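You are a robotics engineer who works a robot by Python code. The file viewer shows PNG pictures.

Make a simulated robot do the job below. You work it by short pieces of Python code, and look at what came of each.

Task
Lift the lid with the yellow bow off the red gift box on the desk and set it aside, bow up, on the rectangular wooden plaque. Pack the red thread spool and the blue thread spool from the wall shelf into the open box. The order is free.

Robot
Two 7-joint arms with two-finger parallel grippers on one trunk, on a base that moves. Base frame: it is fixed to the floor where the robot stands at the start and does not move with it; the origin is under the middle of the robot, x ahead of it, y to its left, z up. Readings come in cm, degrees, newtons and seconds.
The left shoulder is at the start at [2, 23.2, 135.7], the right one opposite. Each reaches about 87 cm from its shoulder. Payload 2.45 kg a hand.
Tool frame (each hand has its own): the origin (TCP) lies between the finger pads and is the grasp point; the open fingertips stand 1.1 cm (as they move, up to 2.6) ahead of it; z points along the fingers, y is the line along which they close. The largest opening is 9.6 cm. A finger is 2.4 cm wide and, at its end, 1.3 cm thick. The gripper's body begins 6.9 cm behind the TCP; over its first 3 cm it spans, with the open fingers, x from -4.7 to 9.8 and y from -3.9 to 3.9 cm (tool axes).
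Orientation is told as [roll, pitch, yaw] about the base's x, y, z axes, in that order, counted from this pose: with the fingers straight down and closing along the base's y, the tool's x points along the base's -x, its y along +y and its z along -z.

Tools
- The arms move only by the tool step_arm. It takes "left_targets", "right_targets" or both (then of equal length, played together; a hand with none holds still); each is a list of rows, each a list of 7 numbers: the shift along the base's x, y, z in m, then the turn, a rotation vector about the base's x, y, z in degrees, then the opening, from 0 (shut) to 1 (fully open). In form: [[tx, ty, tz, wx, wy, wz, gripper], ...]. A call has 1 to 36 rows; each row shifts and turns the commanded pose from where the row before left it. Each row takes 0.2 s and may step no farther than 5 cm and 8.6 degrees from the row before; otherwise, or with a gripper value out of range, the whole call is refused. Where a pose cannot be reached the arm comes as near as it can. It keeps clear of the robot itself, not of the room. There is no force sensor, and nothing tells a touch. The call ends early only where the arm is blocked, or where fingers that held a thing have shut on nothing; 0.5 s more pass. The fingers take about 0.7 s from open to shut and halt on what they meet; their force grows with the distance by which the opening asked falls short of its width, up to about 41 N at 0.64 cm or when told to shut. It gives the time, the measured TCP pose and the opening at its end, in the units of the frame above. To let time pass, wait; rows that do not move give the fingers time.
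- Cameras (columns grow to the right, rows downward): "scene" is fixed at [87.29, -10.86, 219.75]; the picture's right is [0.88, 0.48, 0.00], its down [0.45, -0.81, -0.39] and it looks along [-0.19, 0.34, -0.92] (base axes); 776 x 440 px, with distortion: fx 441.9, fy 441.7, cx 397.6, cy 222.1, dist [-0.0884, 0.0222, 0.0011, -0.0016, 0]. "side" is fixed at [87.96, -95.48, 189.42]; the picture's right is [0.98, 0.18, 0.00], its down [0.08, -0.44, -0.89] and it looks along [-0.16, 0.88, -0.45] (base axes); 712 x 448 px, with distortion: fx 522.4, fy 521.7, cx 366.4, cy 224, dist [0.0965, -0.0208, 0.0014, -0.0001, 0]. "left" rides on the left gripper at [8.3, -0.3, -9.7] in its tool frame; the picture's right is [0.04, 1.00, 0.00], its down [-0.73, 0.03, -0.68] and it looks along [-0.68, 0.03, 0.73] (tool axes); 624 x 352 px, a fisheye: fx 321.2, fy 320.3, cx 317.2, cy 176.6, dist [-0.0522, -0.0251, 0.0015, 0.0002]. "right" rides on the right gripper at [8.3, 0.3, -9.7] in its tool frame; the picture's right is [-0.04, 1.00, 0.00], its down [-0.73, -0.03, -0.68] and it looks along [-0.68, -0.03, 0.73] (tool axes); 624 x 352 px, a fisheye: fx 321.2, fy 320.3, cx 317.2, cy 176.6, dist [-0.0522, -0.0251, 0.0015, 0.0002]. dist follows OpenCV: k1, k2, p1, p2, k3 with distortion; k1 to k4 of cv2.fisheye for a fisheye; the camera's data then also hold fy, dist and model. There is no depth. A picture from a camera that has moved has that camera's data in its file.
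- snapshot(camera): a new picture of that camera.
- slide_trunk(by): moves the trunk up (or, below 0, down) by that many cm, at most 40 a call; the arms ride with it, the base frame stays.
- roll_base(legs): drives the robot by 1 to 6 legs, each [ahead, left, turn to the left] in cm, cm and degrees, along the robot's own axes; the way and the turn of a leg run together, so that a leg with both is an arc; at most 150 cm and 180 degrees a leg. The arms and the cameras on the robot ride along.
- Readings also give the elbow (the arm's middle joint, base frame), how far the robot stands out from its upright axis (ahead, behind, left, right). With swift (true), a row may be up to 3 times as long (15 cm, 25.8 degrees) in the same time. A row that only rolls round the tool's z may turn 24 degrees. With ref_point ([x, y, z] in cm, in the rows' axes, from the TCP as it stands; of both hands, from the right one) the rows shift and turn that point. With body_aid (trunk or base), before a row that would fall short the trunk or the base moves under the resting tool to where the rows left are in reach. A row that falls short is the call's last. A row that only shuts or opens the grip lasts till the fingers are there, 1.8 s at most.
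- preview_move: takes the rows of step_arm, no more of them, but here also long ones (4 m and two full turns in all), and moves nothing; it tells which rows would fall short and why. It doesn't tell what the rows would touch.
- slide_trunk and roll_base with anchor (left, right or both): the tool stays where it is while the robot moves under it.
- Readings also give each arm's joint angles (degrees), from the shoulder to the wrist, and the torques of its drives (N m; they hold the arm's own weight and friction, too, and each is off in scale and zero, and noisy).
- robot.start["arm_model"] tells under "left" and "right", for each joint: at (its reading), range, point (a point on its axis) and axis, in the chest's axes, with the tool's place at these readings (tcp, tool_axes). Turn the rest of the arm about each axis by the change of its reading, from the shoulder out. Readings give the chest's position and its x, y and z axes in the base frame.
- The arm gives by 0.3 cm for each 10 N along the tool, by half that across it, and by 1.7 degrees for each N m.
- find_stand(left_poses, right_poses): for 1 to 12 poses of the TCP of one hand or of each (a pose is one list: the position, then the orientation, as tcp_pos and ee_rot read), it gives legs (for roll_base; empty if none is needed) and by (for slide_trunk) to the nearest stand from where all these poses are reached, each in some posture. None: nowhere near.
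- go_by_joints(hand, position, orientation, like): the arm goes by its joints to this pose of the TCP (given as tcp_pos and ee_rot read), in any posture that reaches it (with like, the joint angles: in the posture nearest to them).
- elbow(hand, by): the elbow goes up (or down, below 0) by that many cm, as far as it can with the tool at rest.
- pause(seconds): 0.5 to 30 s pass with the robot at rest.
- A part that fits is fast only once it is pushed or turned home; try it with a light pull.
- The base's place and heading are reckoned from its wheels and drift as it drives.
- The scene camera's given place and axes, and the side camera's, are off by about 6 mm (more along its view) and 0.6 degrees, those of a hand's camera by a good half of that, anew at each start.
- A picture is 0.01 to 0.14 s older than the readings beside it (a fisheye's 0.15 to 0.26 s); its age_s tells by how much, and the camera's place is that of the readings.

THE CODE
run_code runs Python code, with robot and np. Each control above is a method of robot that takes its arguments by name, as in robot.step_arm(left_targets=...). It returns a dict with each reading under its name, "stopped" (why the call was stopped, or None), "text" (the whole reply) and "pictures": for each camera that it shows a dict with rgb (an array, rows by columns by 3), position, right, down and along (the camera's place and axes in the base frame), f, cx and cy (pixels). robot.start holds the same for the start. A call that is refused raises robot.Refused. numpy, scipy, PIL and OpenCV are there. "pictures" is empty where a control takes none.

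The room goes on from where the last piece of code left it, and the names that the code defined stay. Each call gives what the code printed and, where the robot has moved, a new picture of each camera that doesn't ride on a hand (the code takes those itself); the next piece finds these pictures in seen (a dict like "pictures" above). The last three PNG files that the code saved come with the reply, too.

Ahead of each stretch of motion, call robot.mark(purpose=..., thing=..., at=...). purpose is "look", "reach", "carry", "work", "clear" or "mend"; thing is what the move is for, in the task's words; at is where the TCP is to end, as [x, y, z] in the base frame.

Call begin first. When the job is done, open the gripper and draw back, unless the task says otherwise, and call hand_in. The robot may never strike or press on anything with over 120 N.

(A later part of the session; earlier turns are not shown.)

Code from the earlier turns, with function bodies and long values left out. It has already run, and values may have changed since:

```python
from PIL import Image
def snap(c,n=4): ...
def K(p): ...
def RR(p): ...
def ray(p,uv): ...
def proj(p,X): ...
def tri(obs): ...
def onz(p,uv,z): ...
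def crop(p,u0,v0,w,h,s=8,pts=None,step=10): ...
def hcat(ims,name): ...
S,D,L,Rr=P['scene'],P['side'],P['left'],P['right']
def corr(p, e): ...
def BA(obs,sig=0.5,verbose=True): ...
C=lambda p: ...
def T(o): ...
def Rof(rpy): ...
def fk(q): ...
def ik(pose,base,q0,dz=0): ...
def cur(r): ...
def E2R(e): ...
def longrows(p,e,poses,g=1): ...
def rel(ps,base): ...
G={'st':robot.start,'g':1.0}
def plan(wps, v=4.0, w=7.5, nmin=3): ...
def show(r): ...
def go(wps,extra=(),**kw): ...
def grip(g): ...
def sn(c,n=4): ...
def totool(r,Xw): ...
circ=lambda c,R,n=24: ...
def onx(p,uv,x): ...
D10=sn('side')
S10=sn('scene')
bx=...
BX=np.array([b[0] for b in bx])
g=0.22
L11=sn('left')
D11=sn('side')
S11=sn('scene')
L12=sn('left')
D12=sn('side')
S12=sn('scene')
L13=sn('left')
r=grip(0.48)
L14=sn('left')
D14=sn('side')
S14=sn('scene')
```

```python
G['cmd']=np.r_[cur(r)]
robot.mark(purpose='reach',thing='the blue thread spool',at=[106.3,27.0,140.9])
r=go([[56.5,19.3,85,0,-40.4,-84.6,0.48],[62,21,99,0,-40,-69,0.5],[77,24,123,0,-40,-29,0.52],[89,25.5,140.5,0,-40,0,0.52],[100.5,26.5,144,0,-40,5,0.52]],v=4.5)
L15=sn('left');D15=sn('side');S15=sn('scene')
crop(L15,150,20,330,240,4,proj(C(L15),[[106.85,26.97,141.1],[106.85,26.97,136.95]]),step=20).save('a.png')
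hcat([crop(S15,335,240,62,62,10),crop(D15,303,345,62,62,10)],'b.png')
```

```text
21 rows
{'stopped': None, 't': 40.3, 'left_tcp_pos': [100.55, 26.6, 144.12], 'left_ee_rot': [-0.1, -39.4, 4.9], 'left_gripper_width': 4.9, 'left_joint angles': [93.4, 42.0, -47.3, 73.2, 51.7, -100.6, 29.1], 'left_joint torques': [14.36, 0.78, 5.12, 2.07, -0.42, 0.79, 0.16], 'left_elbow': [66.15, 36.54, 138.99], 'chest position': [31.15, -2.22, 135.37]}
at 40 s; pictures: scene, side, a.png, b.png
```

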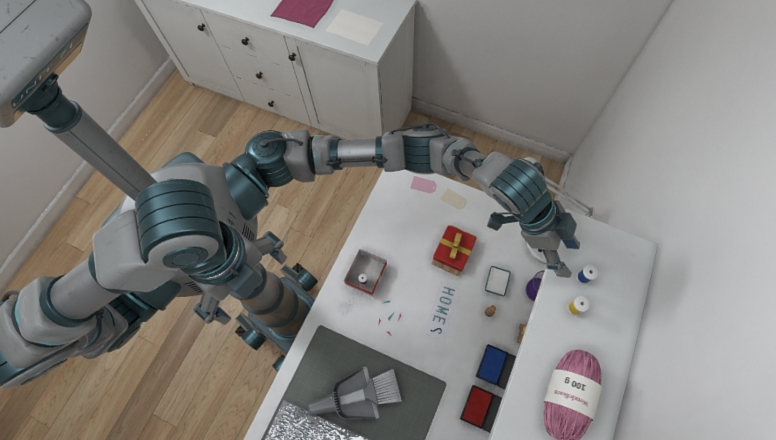

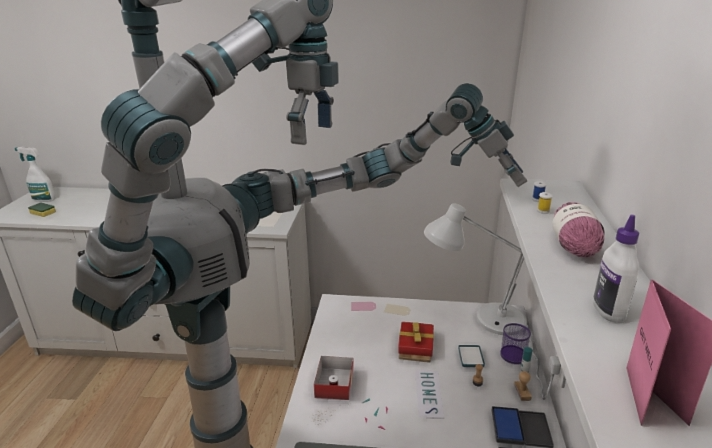

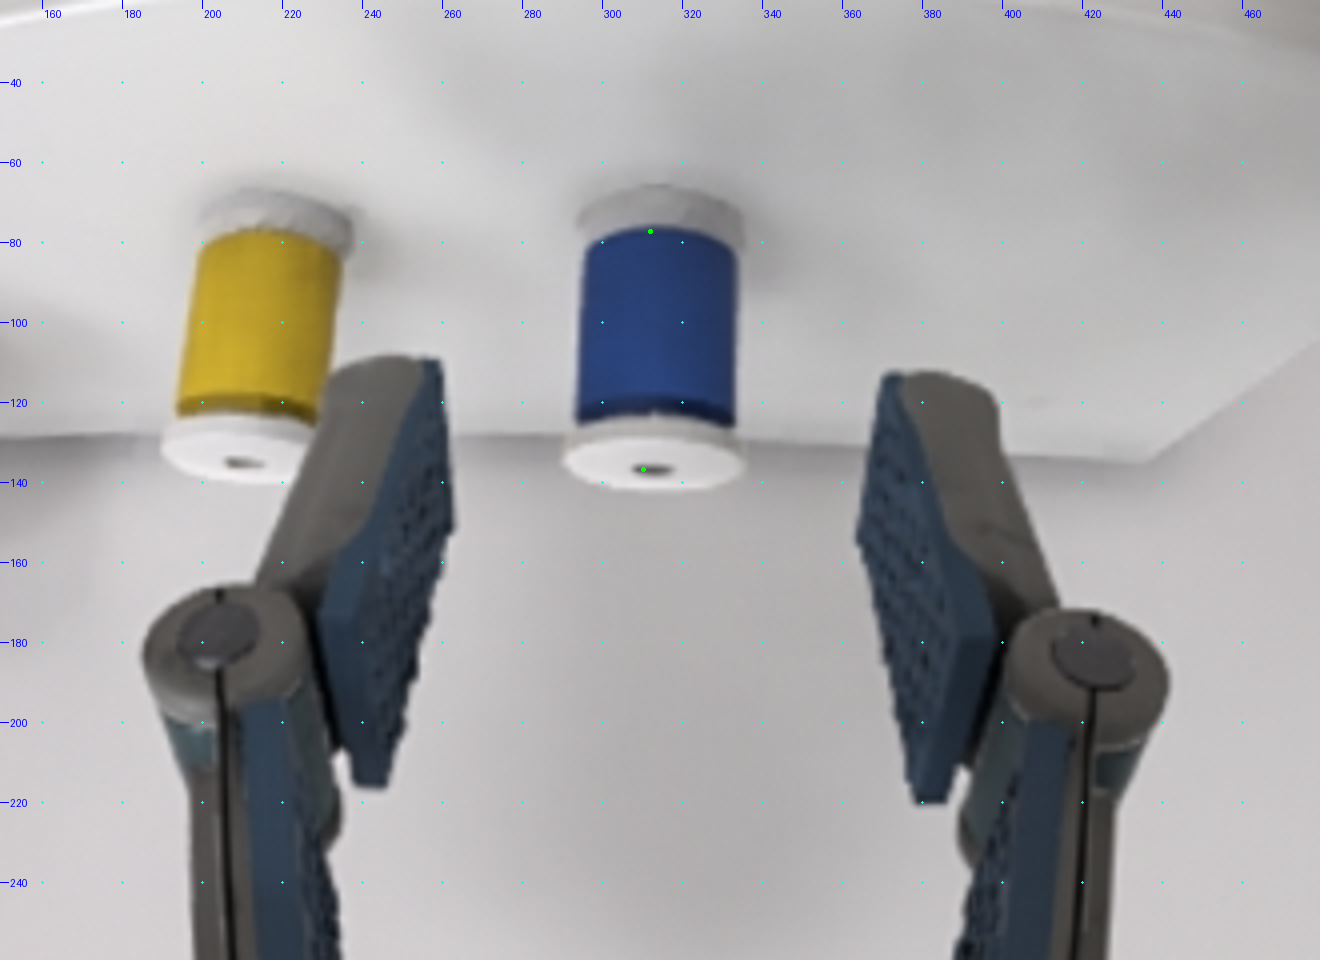

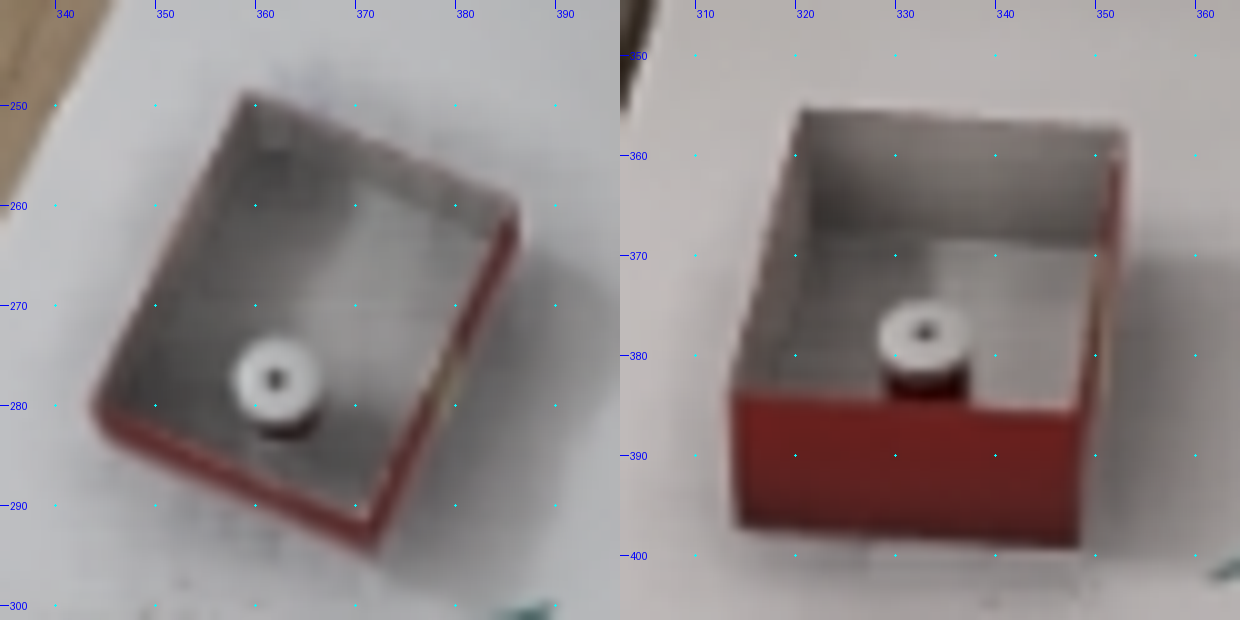

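```python
robot.mark(purpose='reach',thing='the blue thread spool',at=[106.35,27.1,140.9])
r=go([[106.35,27.08,140.85,0,-40.5,5,0.52]],v=2.0,extra=[[0,0,0,0,0,0,0.22]])
grasp_blue=np.r_[cur(r)]
L16=sn('left');S16=sn('scene')
hcat([crop(L16,150,20,330,260,3,step=20),crop(S16,545,235,80,90,7)],'a.png')
```

```text
7 rows
{'stopped': None, 't': 43.6, 'left_tcp_pos': [106.24, 27.23, 140.8], 'left_ee_rot': [0.3, -39.9, 5.0], 'left_gripper_width': 2.71, 'left_joint angles': [93.0, 36.9, -48.9, 59.2, 47.9, -91.1, 23.2], 'left_joint torques': [16.16, 0.79, 5.16, 2.55, -0.23, 0.74, 0.06], 'left_elbow': [67.57, 34.2, 139.08], 'chest position': [31.18, -2.24, 135.37]}
at 44 s; pictures: scene, side, a.png
```

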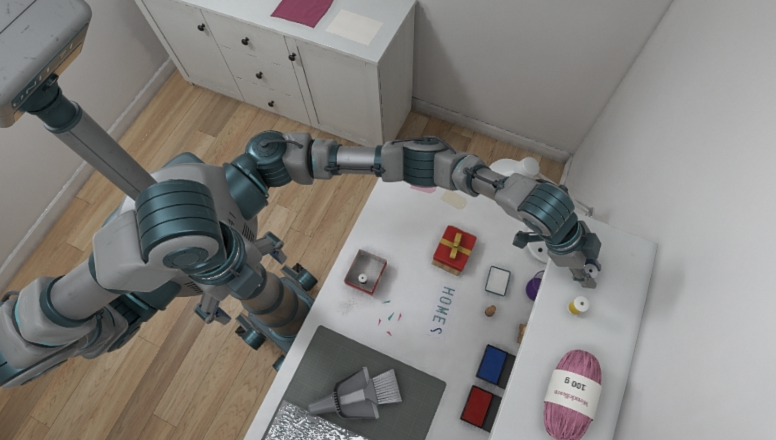

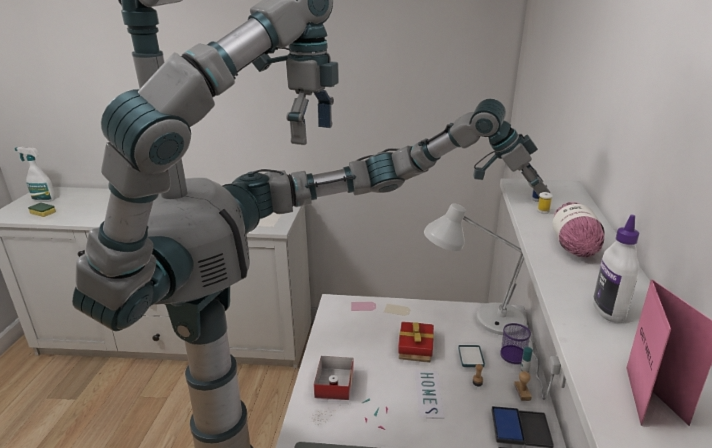

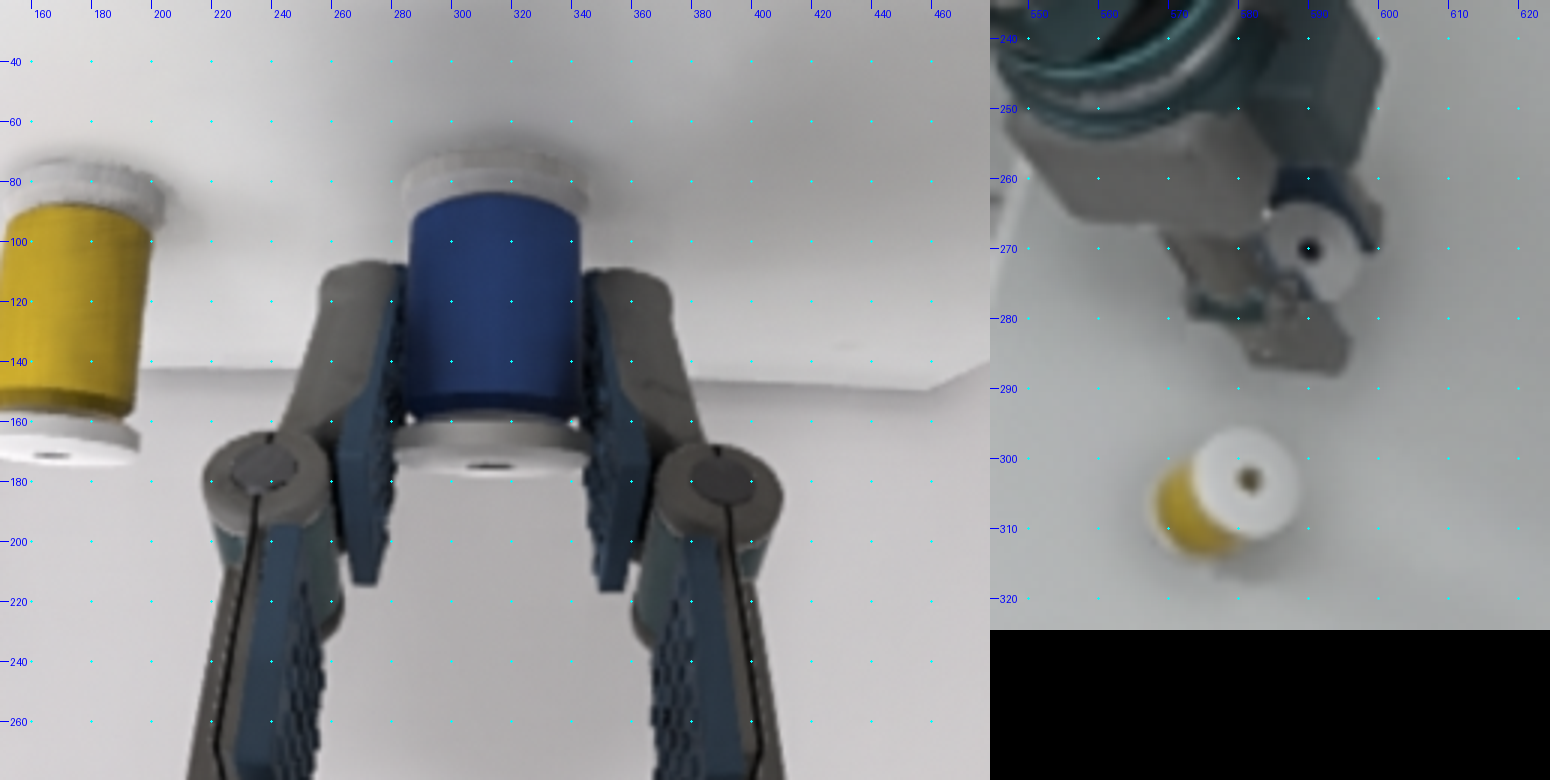

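```python
robot.mark(purpose='carry',thing='the blue thread spool',at=[56.05,22.8,79.2])
r=go([[104.5,27.1,144,0,-40.4,5,g],[93,26.5,142.5,0,-40.4,0,g],[79,25.3,123,0,-40.4,-30,g],[62,23.3,98,0,-40.4,-70,g],[55.95,22.85,86,0,-40.4,-84.7,g]],v=4.5)
L17=sn('left');D17=sn('side');S17=sn('scene')
crop(L17,110,0,410,280,3,proj(C(L17),BX),step=20).save('a.png')
hcat([crop(S17,325,215,80,90,9,proj(C(S17),cur(r)[0])),crop(D17,295,320,80,90,9,proj(C(D17),cur(r)[0]))],'b.png')
```

```text
21 rows
{'stopped': None, 't': 48.9, 'left_tcp_pos': [55.84, 22.87, 86.04], 'left_ee_rot': [-0.2, -40.0, -84.6], 'left_gripper_width': 2.71, 'left_joint angles': [14.1, 80.3, -78.7, 113.9, 115.0, -12.7, -89.8], 'left_joint torques': [3.32, 10.67, 3.49, 2.98, 0.2, 0.11, 0.04], 'left_elbow': [44.54, 52.65, 127.36], 'chest position': [30.84, -2.11, 135.47]}
at 49 s; pictures: scene, side, a.png, b.png
```

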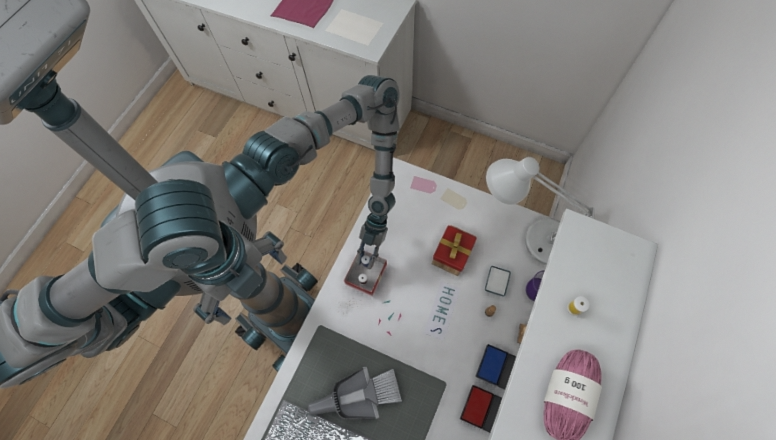

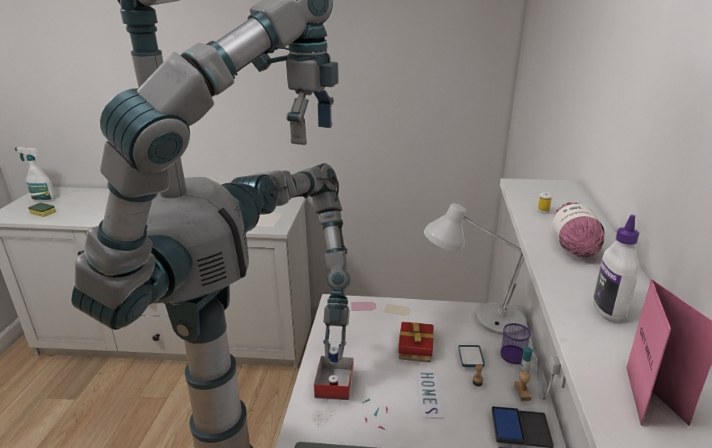

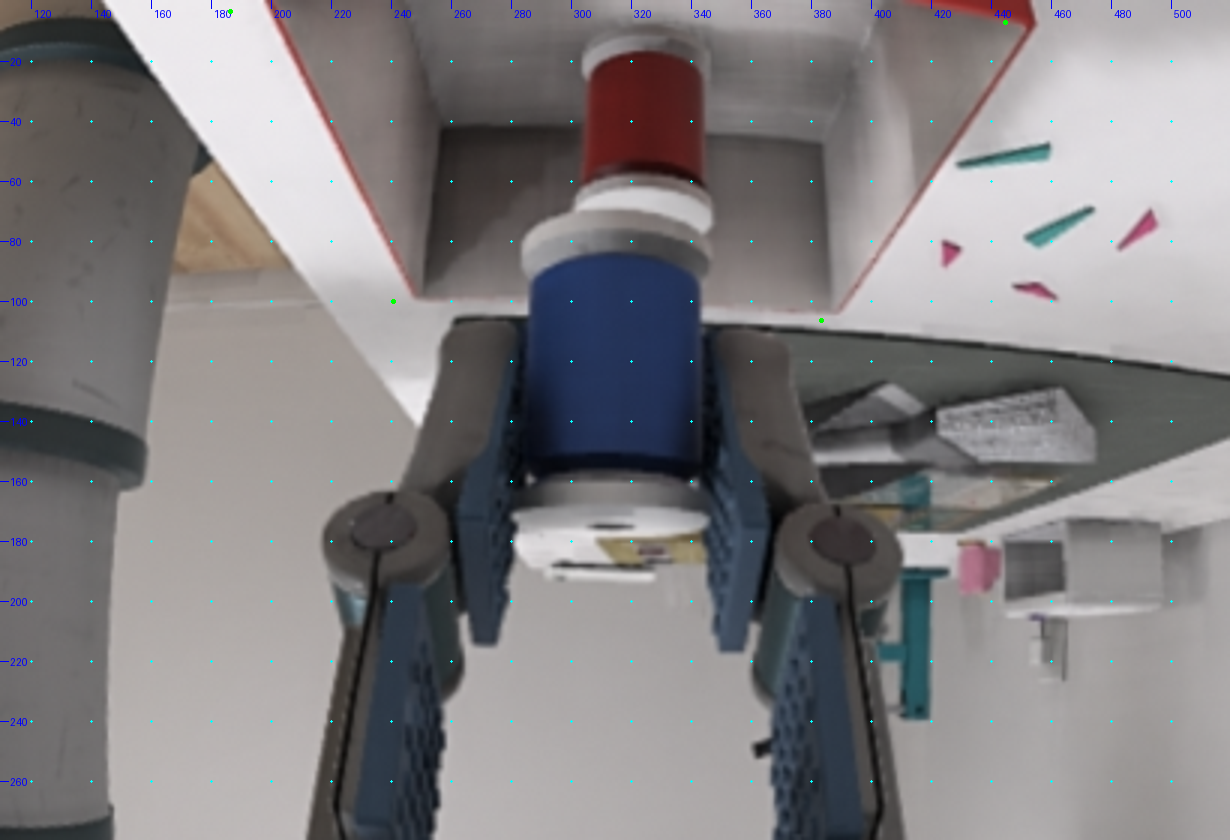

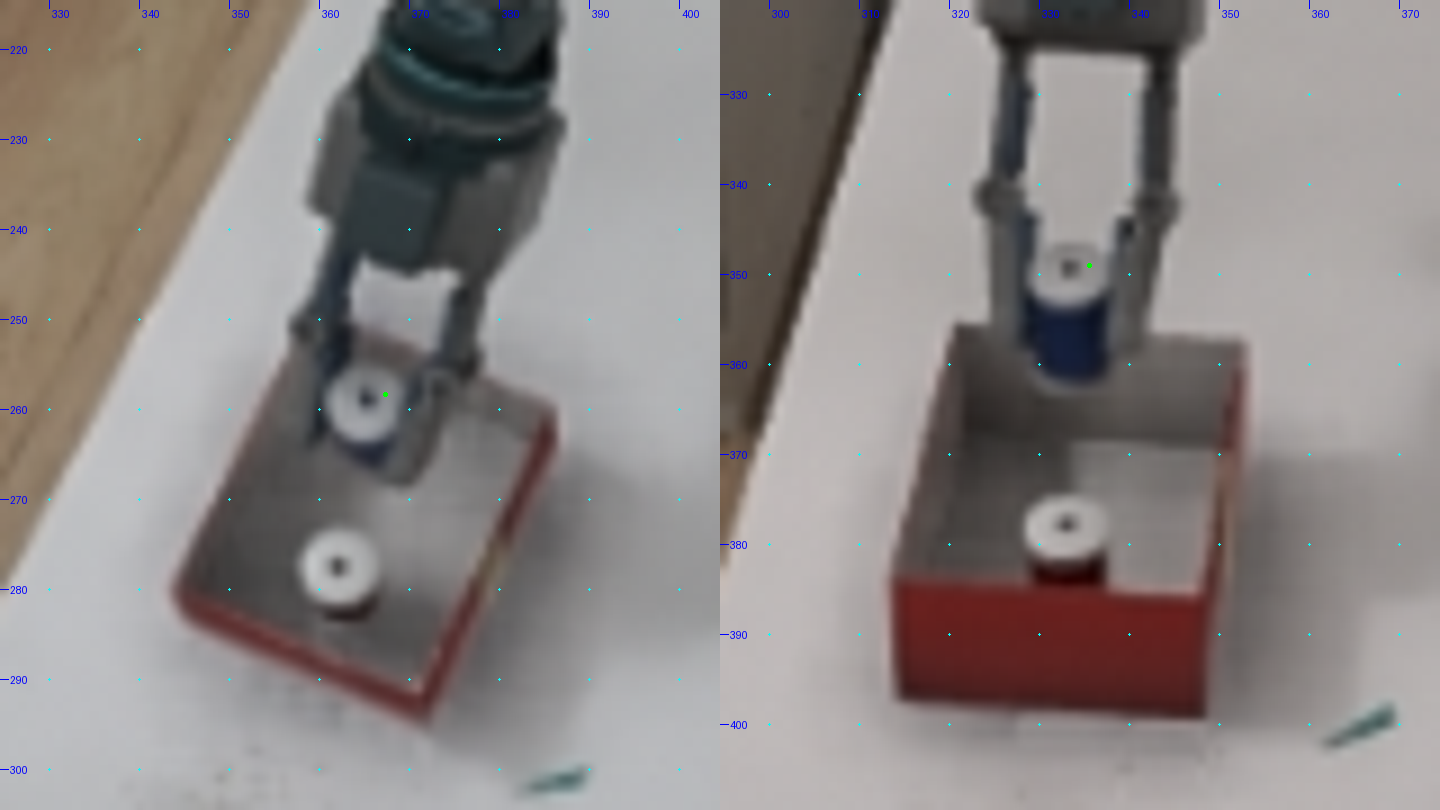

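```python
print(T([(S17,(365.2,258.8)),(D17,(333.4,349.3))]))
robot.mark(purpose='carry',thing='the blue thread spool',at=[56.1,22.85,79.15])
r=go([[56.15,22.85,79.1,0,-40.4,-84.7,g]],v=1.6)
L18=sn('left');D18=sn('side');S18=sn('scene')
hcat([crop(S18,325,215,80,90,7),crop(D18,295,320,80,90,7),crop(L18,190,80,250,200,3,step=20)],'b.png')
```

```text
(array([55.37, 22.34, 86.31]), [0.03, 0.03])
7 rows
{'stopped': None, 't': 50.7, 'left_tcp_pos': [55.93, 22.94, 79.14], 'left_ee_rot': [0.4, -40.0, -84.8], 'left_gripper_width': 2.71, 'left_joint angles': [6.1, 70.3, -71.6, 100.6, 123.7, -15.0, -103.7], 'left_joint torques': [3.9, 10.8, 3.18, 3.37, 0.13, -0.1, 0.1], 'left_elbow': [43.97, 50.78, 122.02], 'chest position': [30.82, -2.11, 135.47]}
at 51 s; pictures: scene, side, b.png
```

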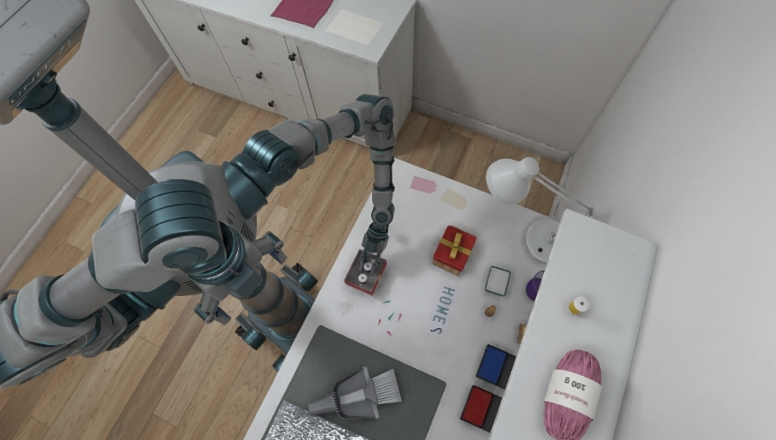

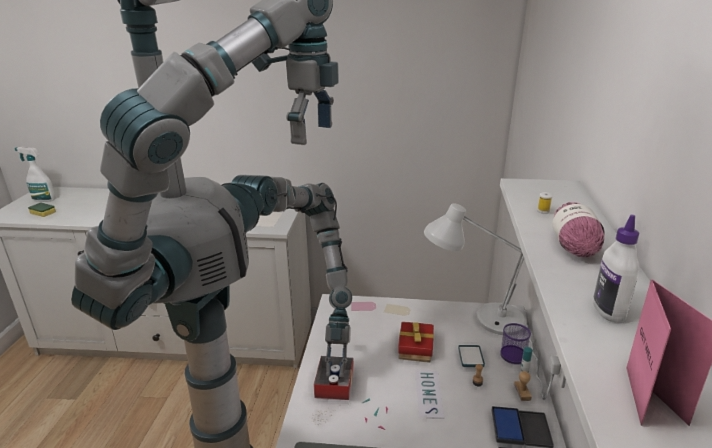

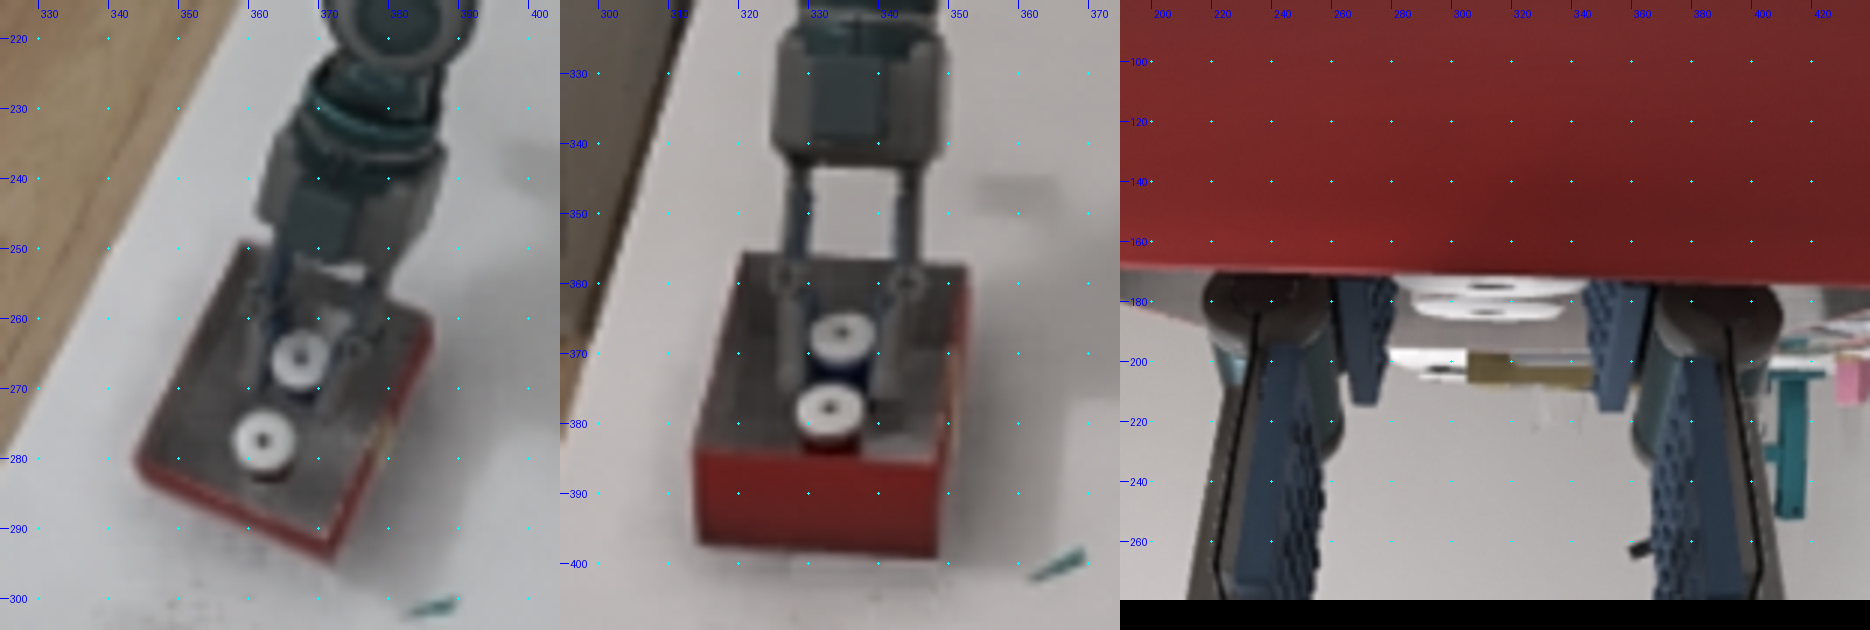

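```python
print(T([(S18,(367.5,265.6)),(D18,(334.8,366.9))]),T([(S18,(362.1,277.4)),(D18,(333,377.7))]))
robot.mark(purpose='clear',thing='the blue thread spool',at=[57,30,98])
r=grip(0.46)
r=go([[56.1,23.1,84.5,0,-40.4,-84.7,0.46],[57,30,98,0,-30,-80,1.0]],v=3.0)
L19=sn('left');D19=sn('side',6);S19=sn('scene',6);R19=sn('right')
hcat([crop(S19,335,215,155,90,7),crop(D19,303,312,140,95,6)],'a.png')
hcat([Image.fromarray(np.clip(np.abs(a['rgb'].astype(int)-b['rgb'])*3,0,255).astype(np.uint8)) for a,b in [(S19,S),(D19,D)]],'b.png')
```

```text
(array([55.64, 22.33, 79.67]), [0.07, 0.07]) (array([56.14, 18.  , 79.55]), [0.05, 0.05])
{'stopped': None, 't': 51.5, 'left_tcp_pos': [55.97, 22.95, 79.11], 'left_ee_rot': [0.3, -40.2, -84.8], 'left_gripper_width': 4.43, 'left_joint angles': [6.0, 70.2, -71.4, 100.4, 123.9, -15.2, -103.9], 'left_joint torques': [3.48, 10.59, 3.46, 3.26, 0.2, -0.13, 0.05], 'left_elbow': [43.66, 50.39, 121.43], 'chest position': [30.83, -2.12, 135.47]}
9 rows
{'stopped': None, 't': 53.9, 'left_tcp_pos': [56.92, 29.95, 98.08], 'left_ee_rot': [0.3, -29.9, -80.3], 'left_gripper_width': 9.61, 'left_joint angles': [18.7, 104.2, -74.1, 130.7, 102.0, -18.7, -65.9], 'left_joint torques': [3.11, 10.79, 3.82, 1.63, 0.21, 0.3, 0.06], 'left_elbow': [41.12, 53.7, 141.19], 'chest position': [30.93, -2.21, 135.56]}
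at 54 s; pictures: scene, side, a.png, b.png
```

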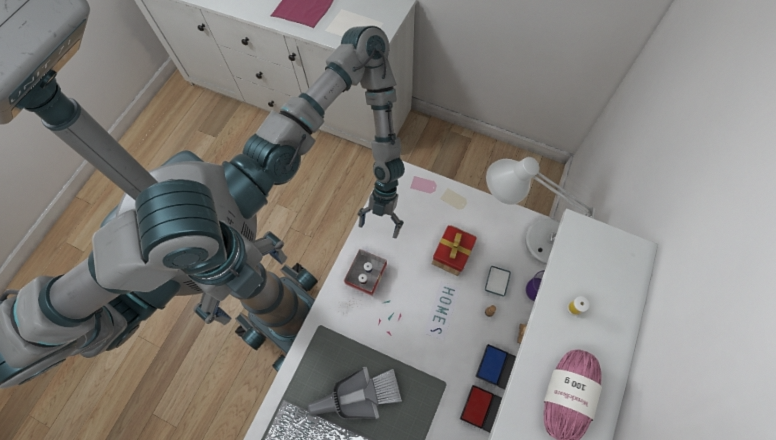

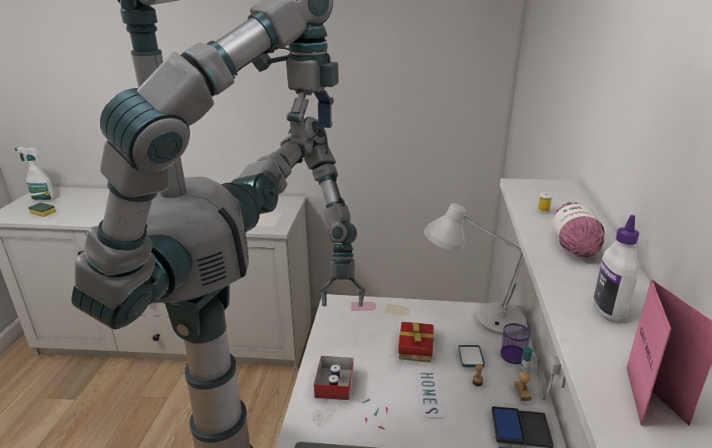

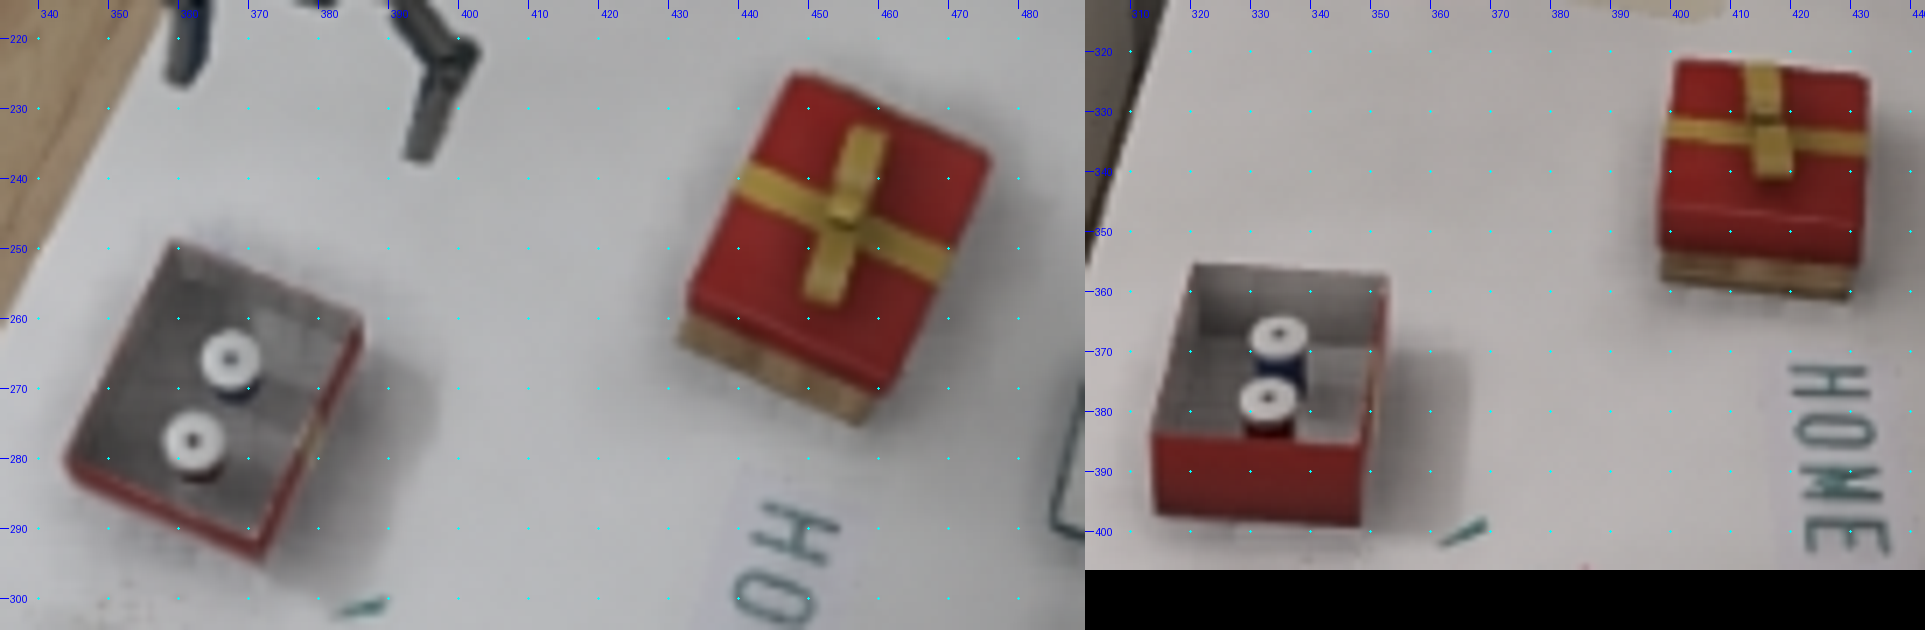

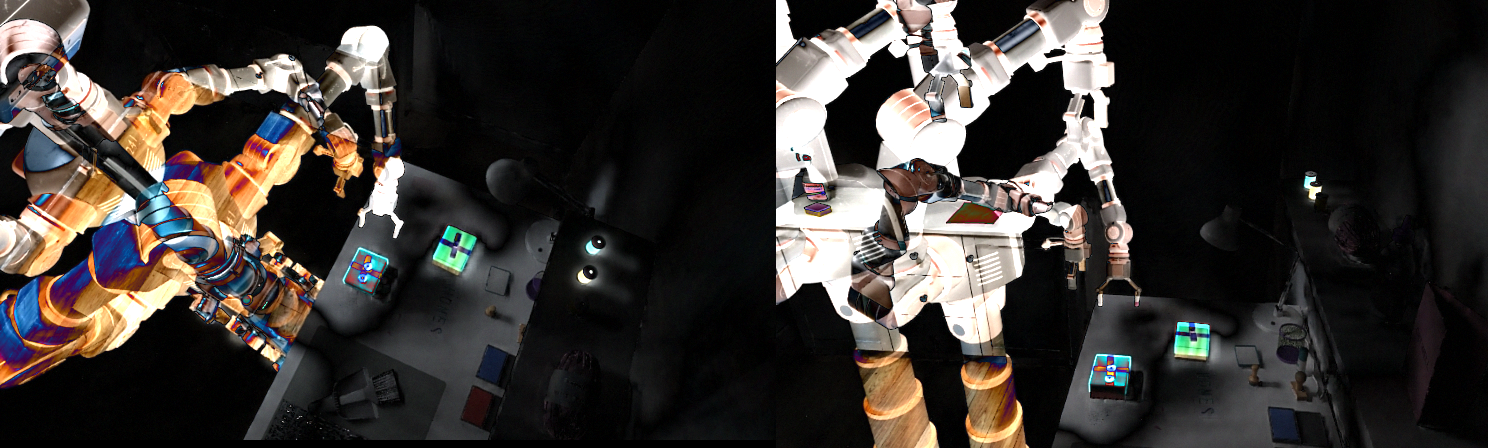

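Request:
hand_in()

```text
Handed in.
```

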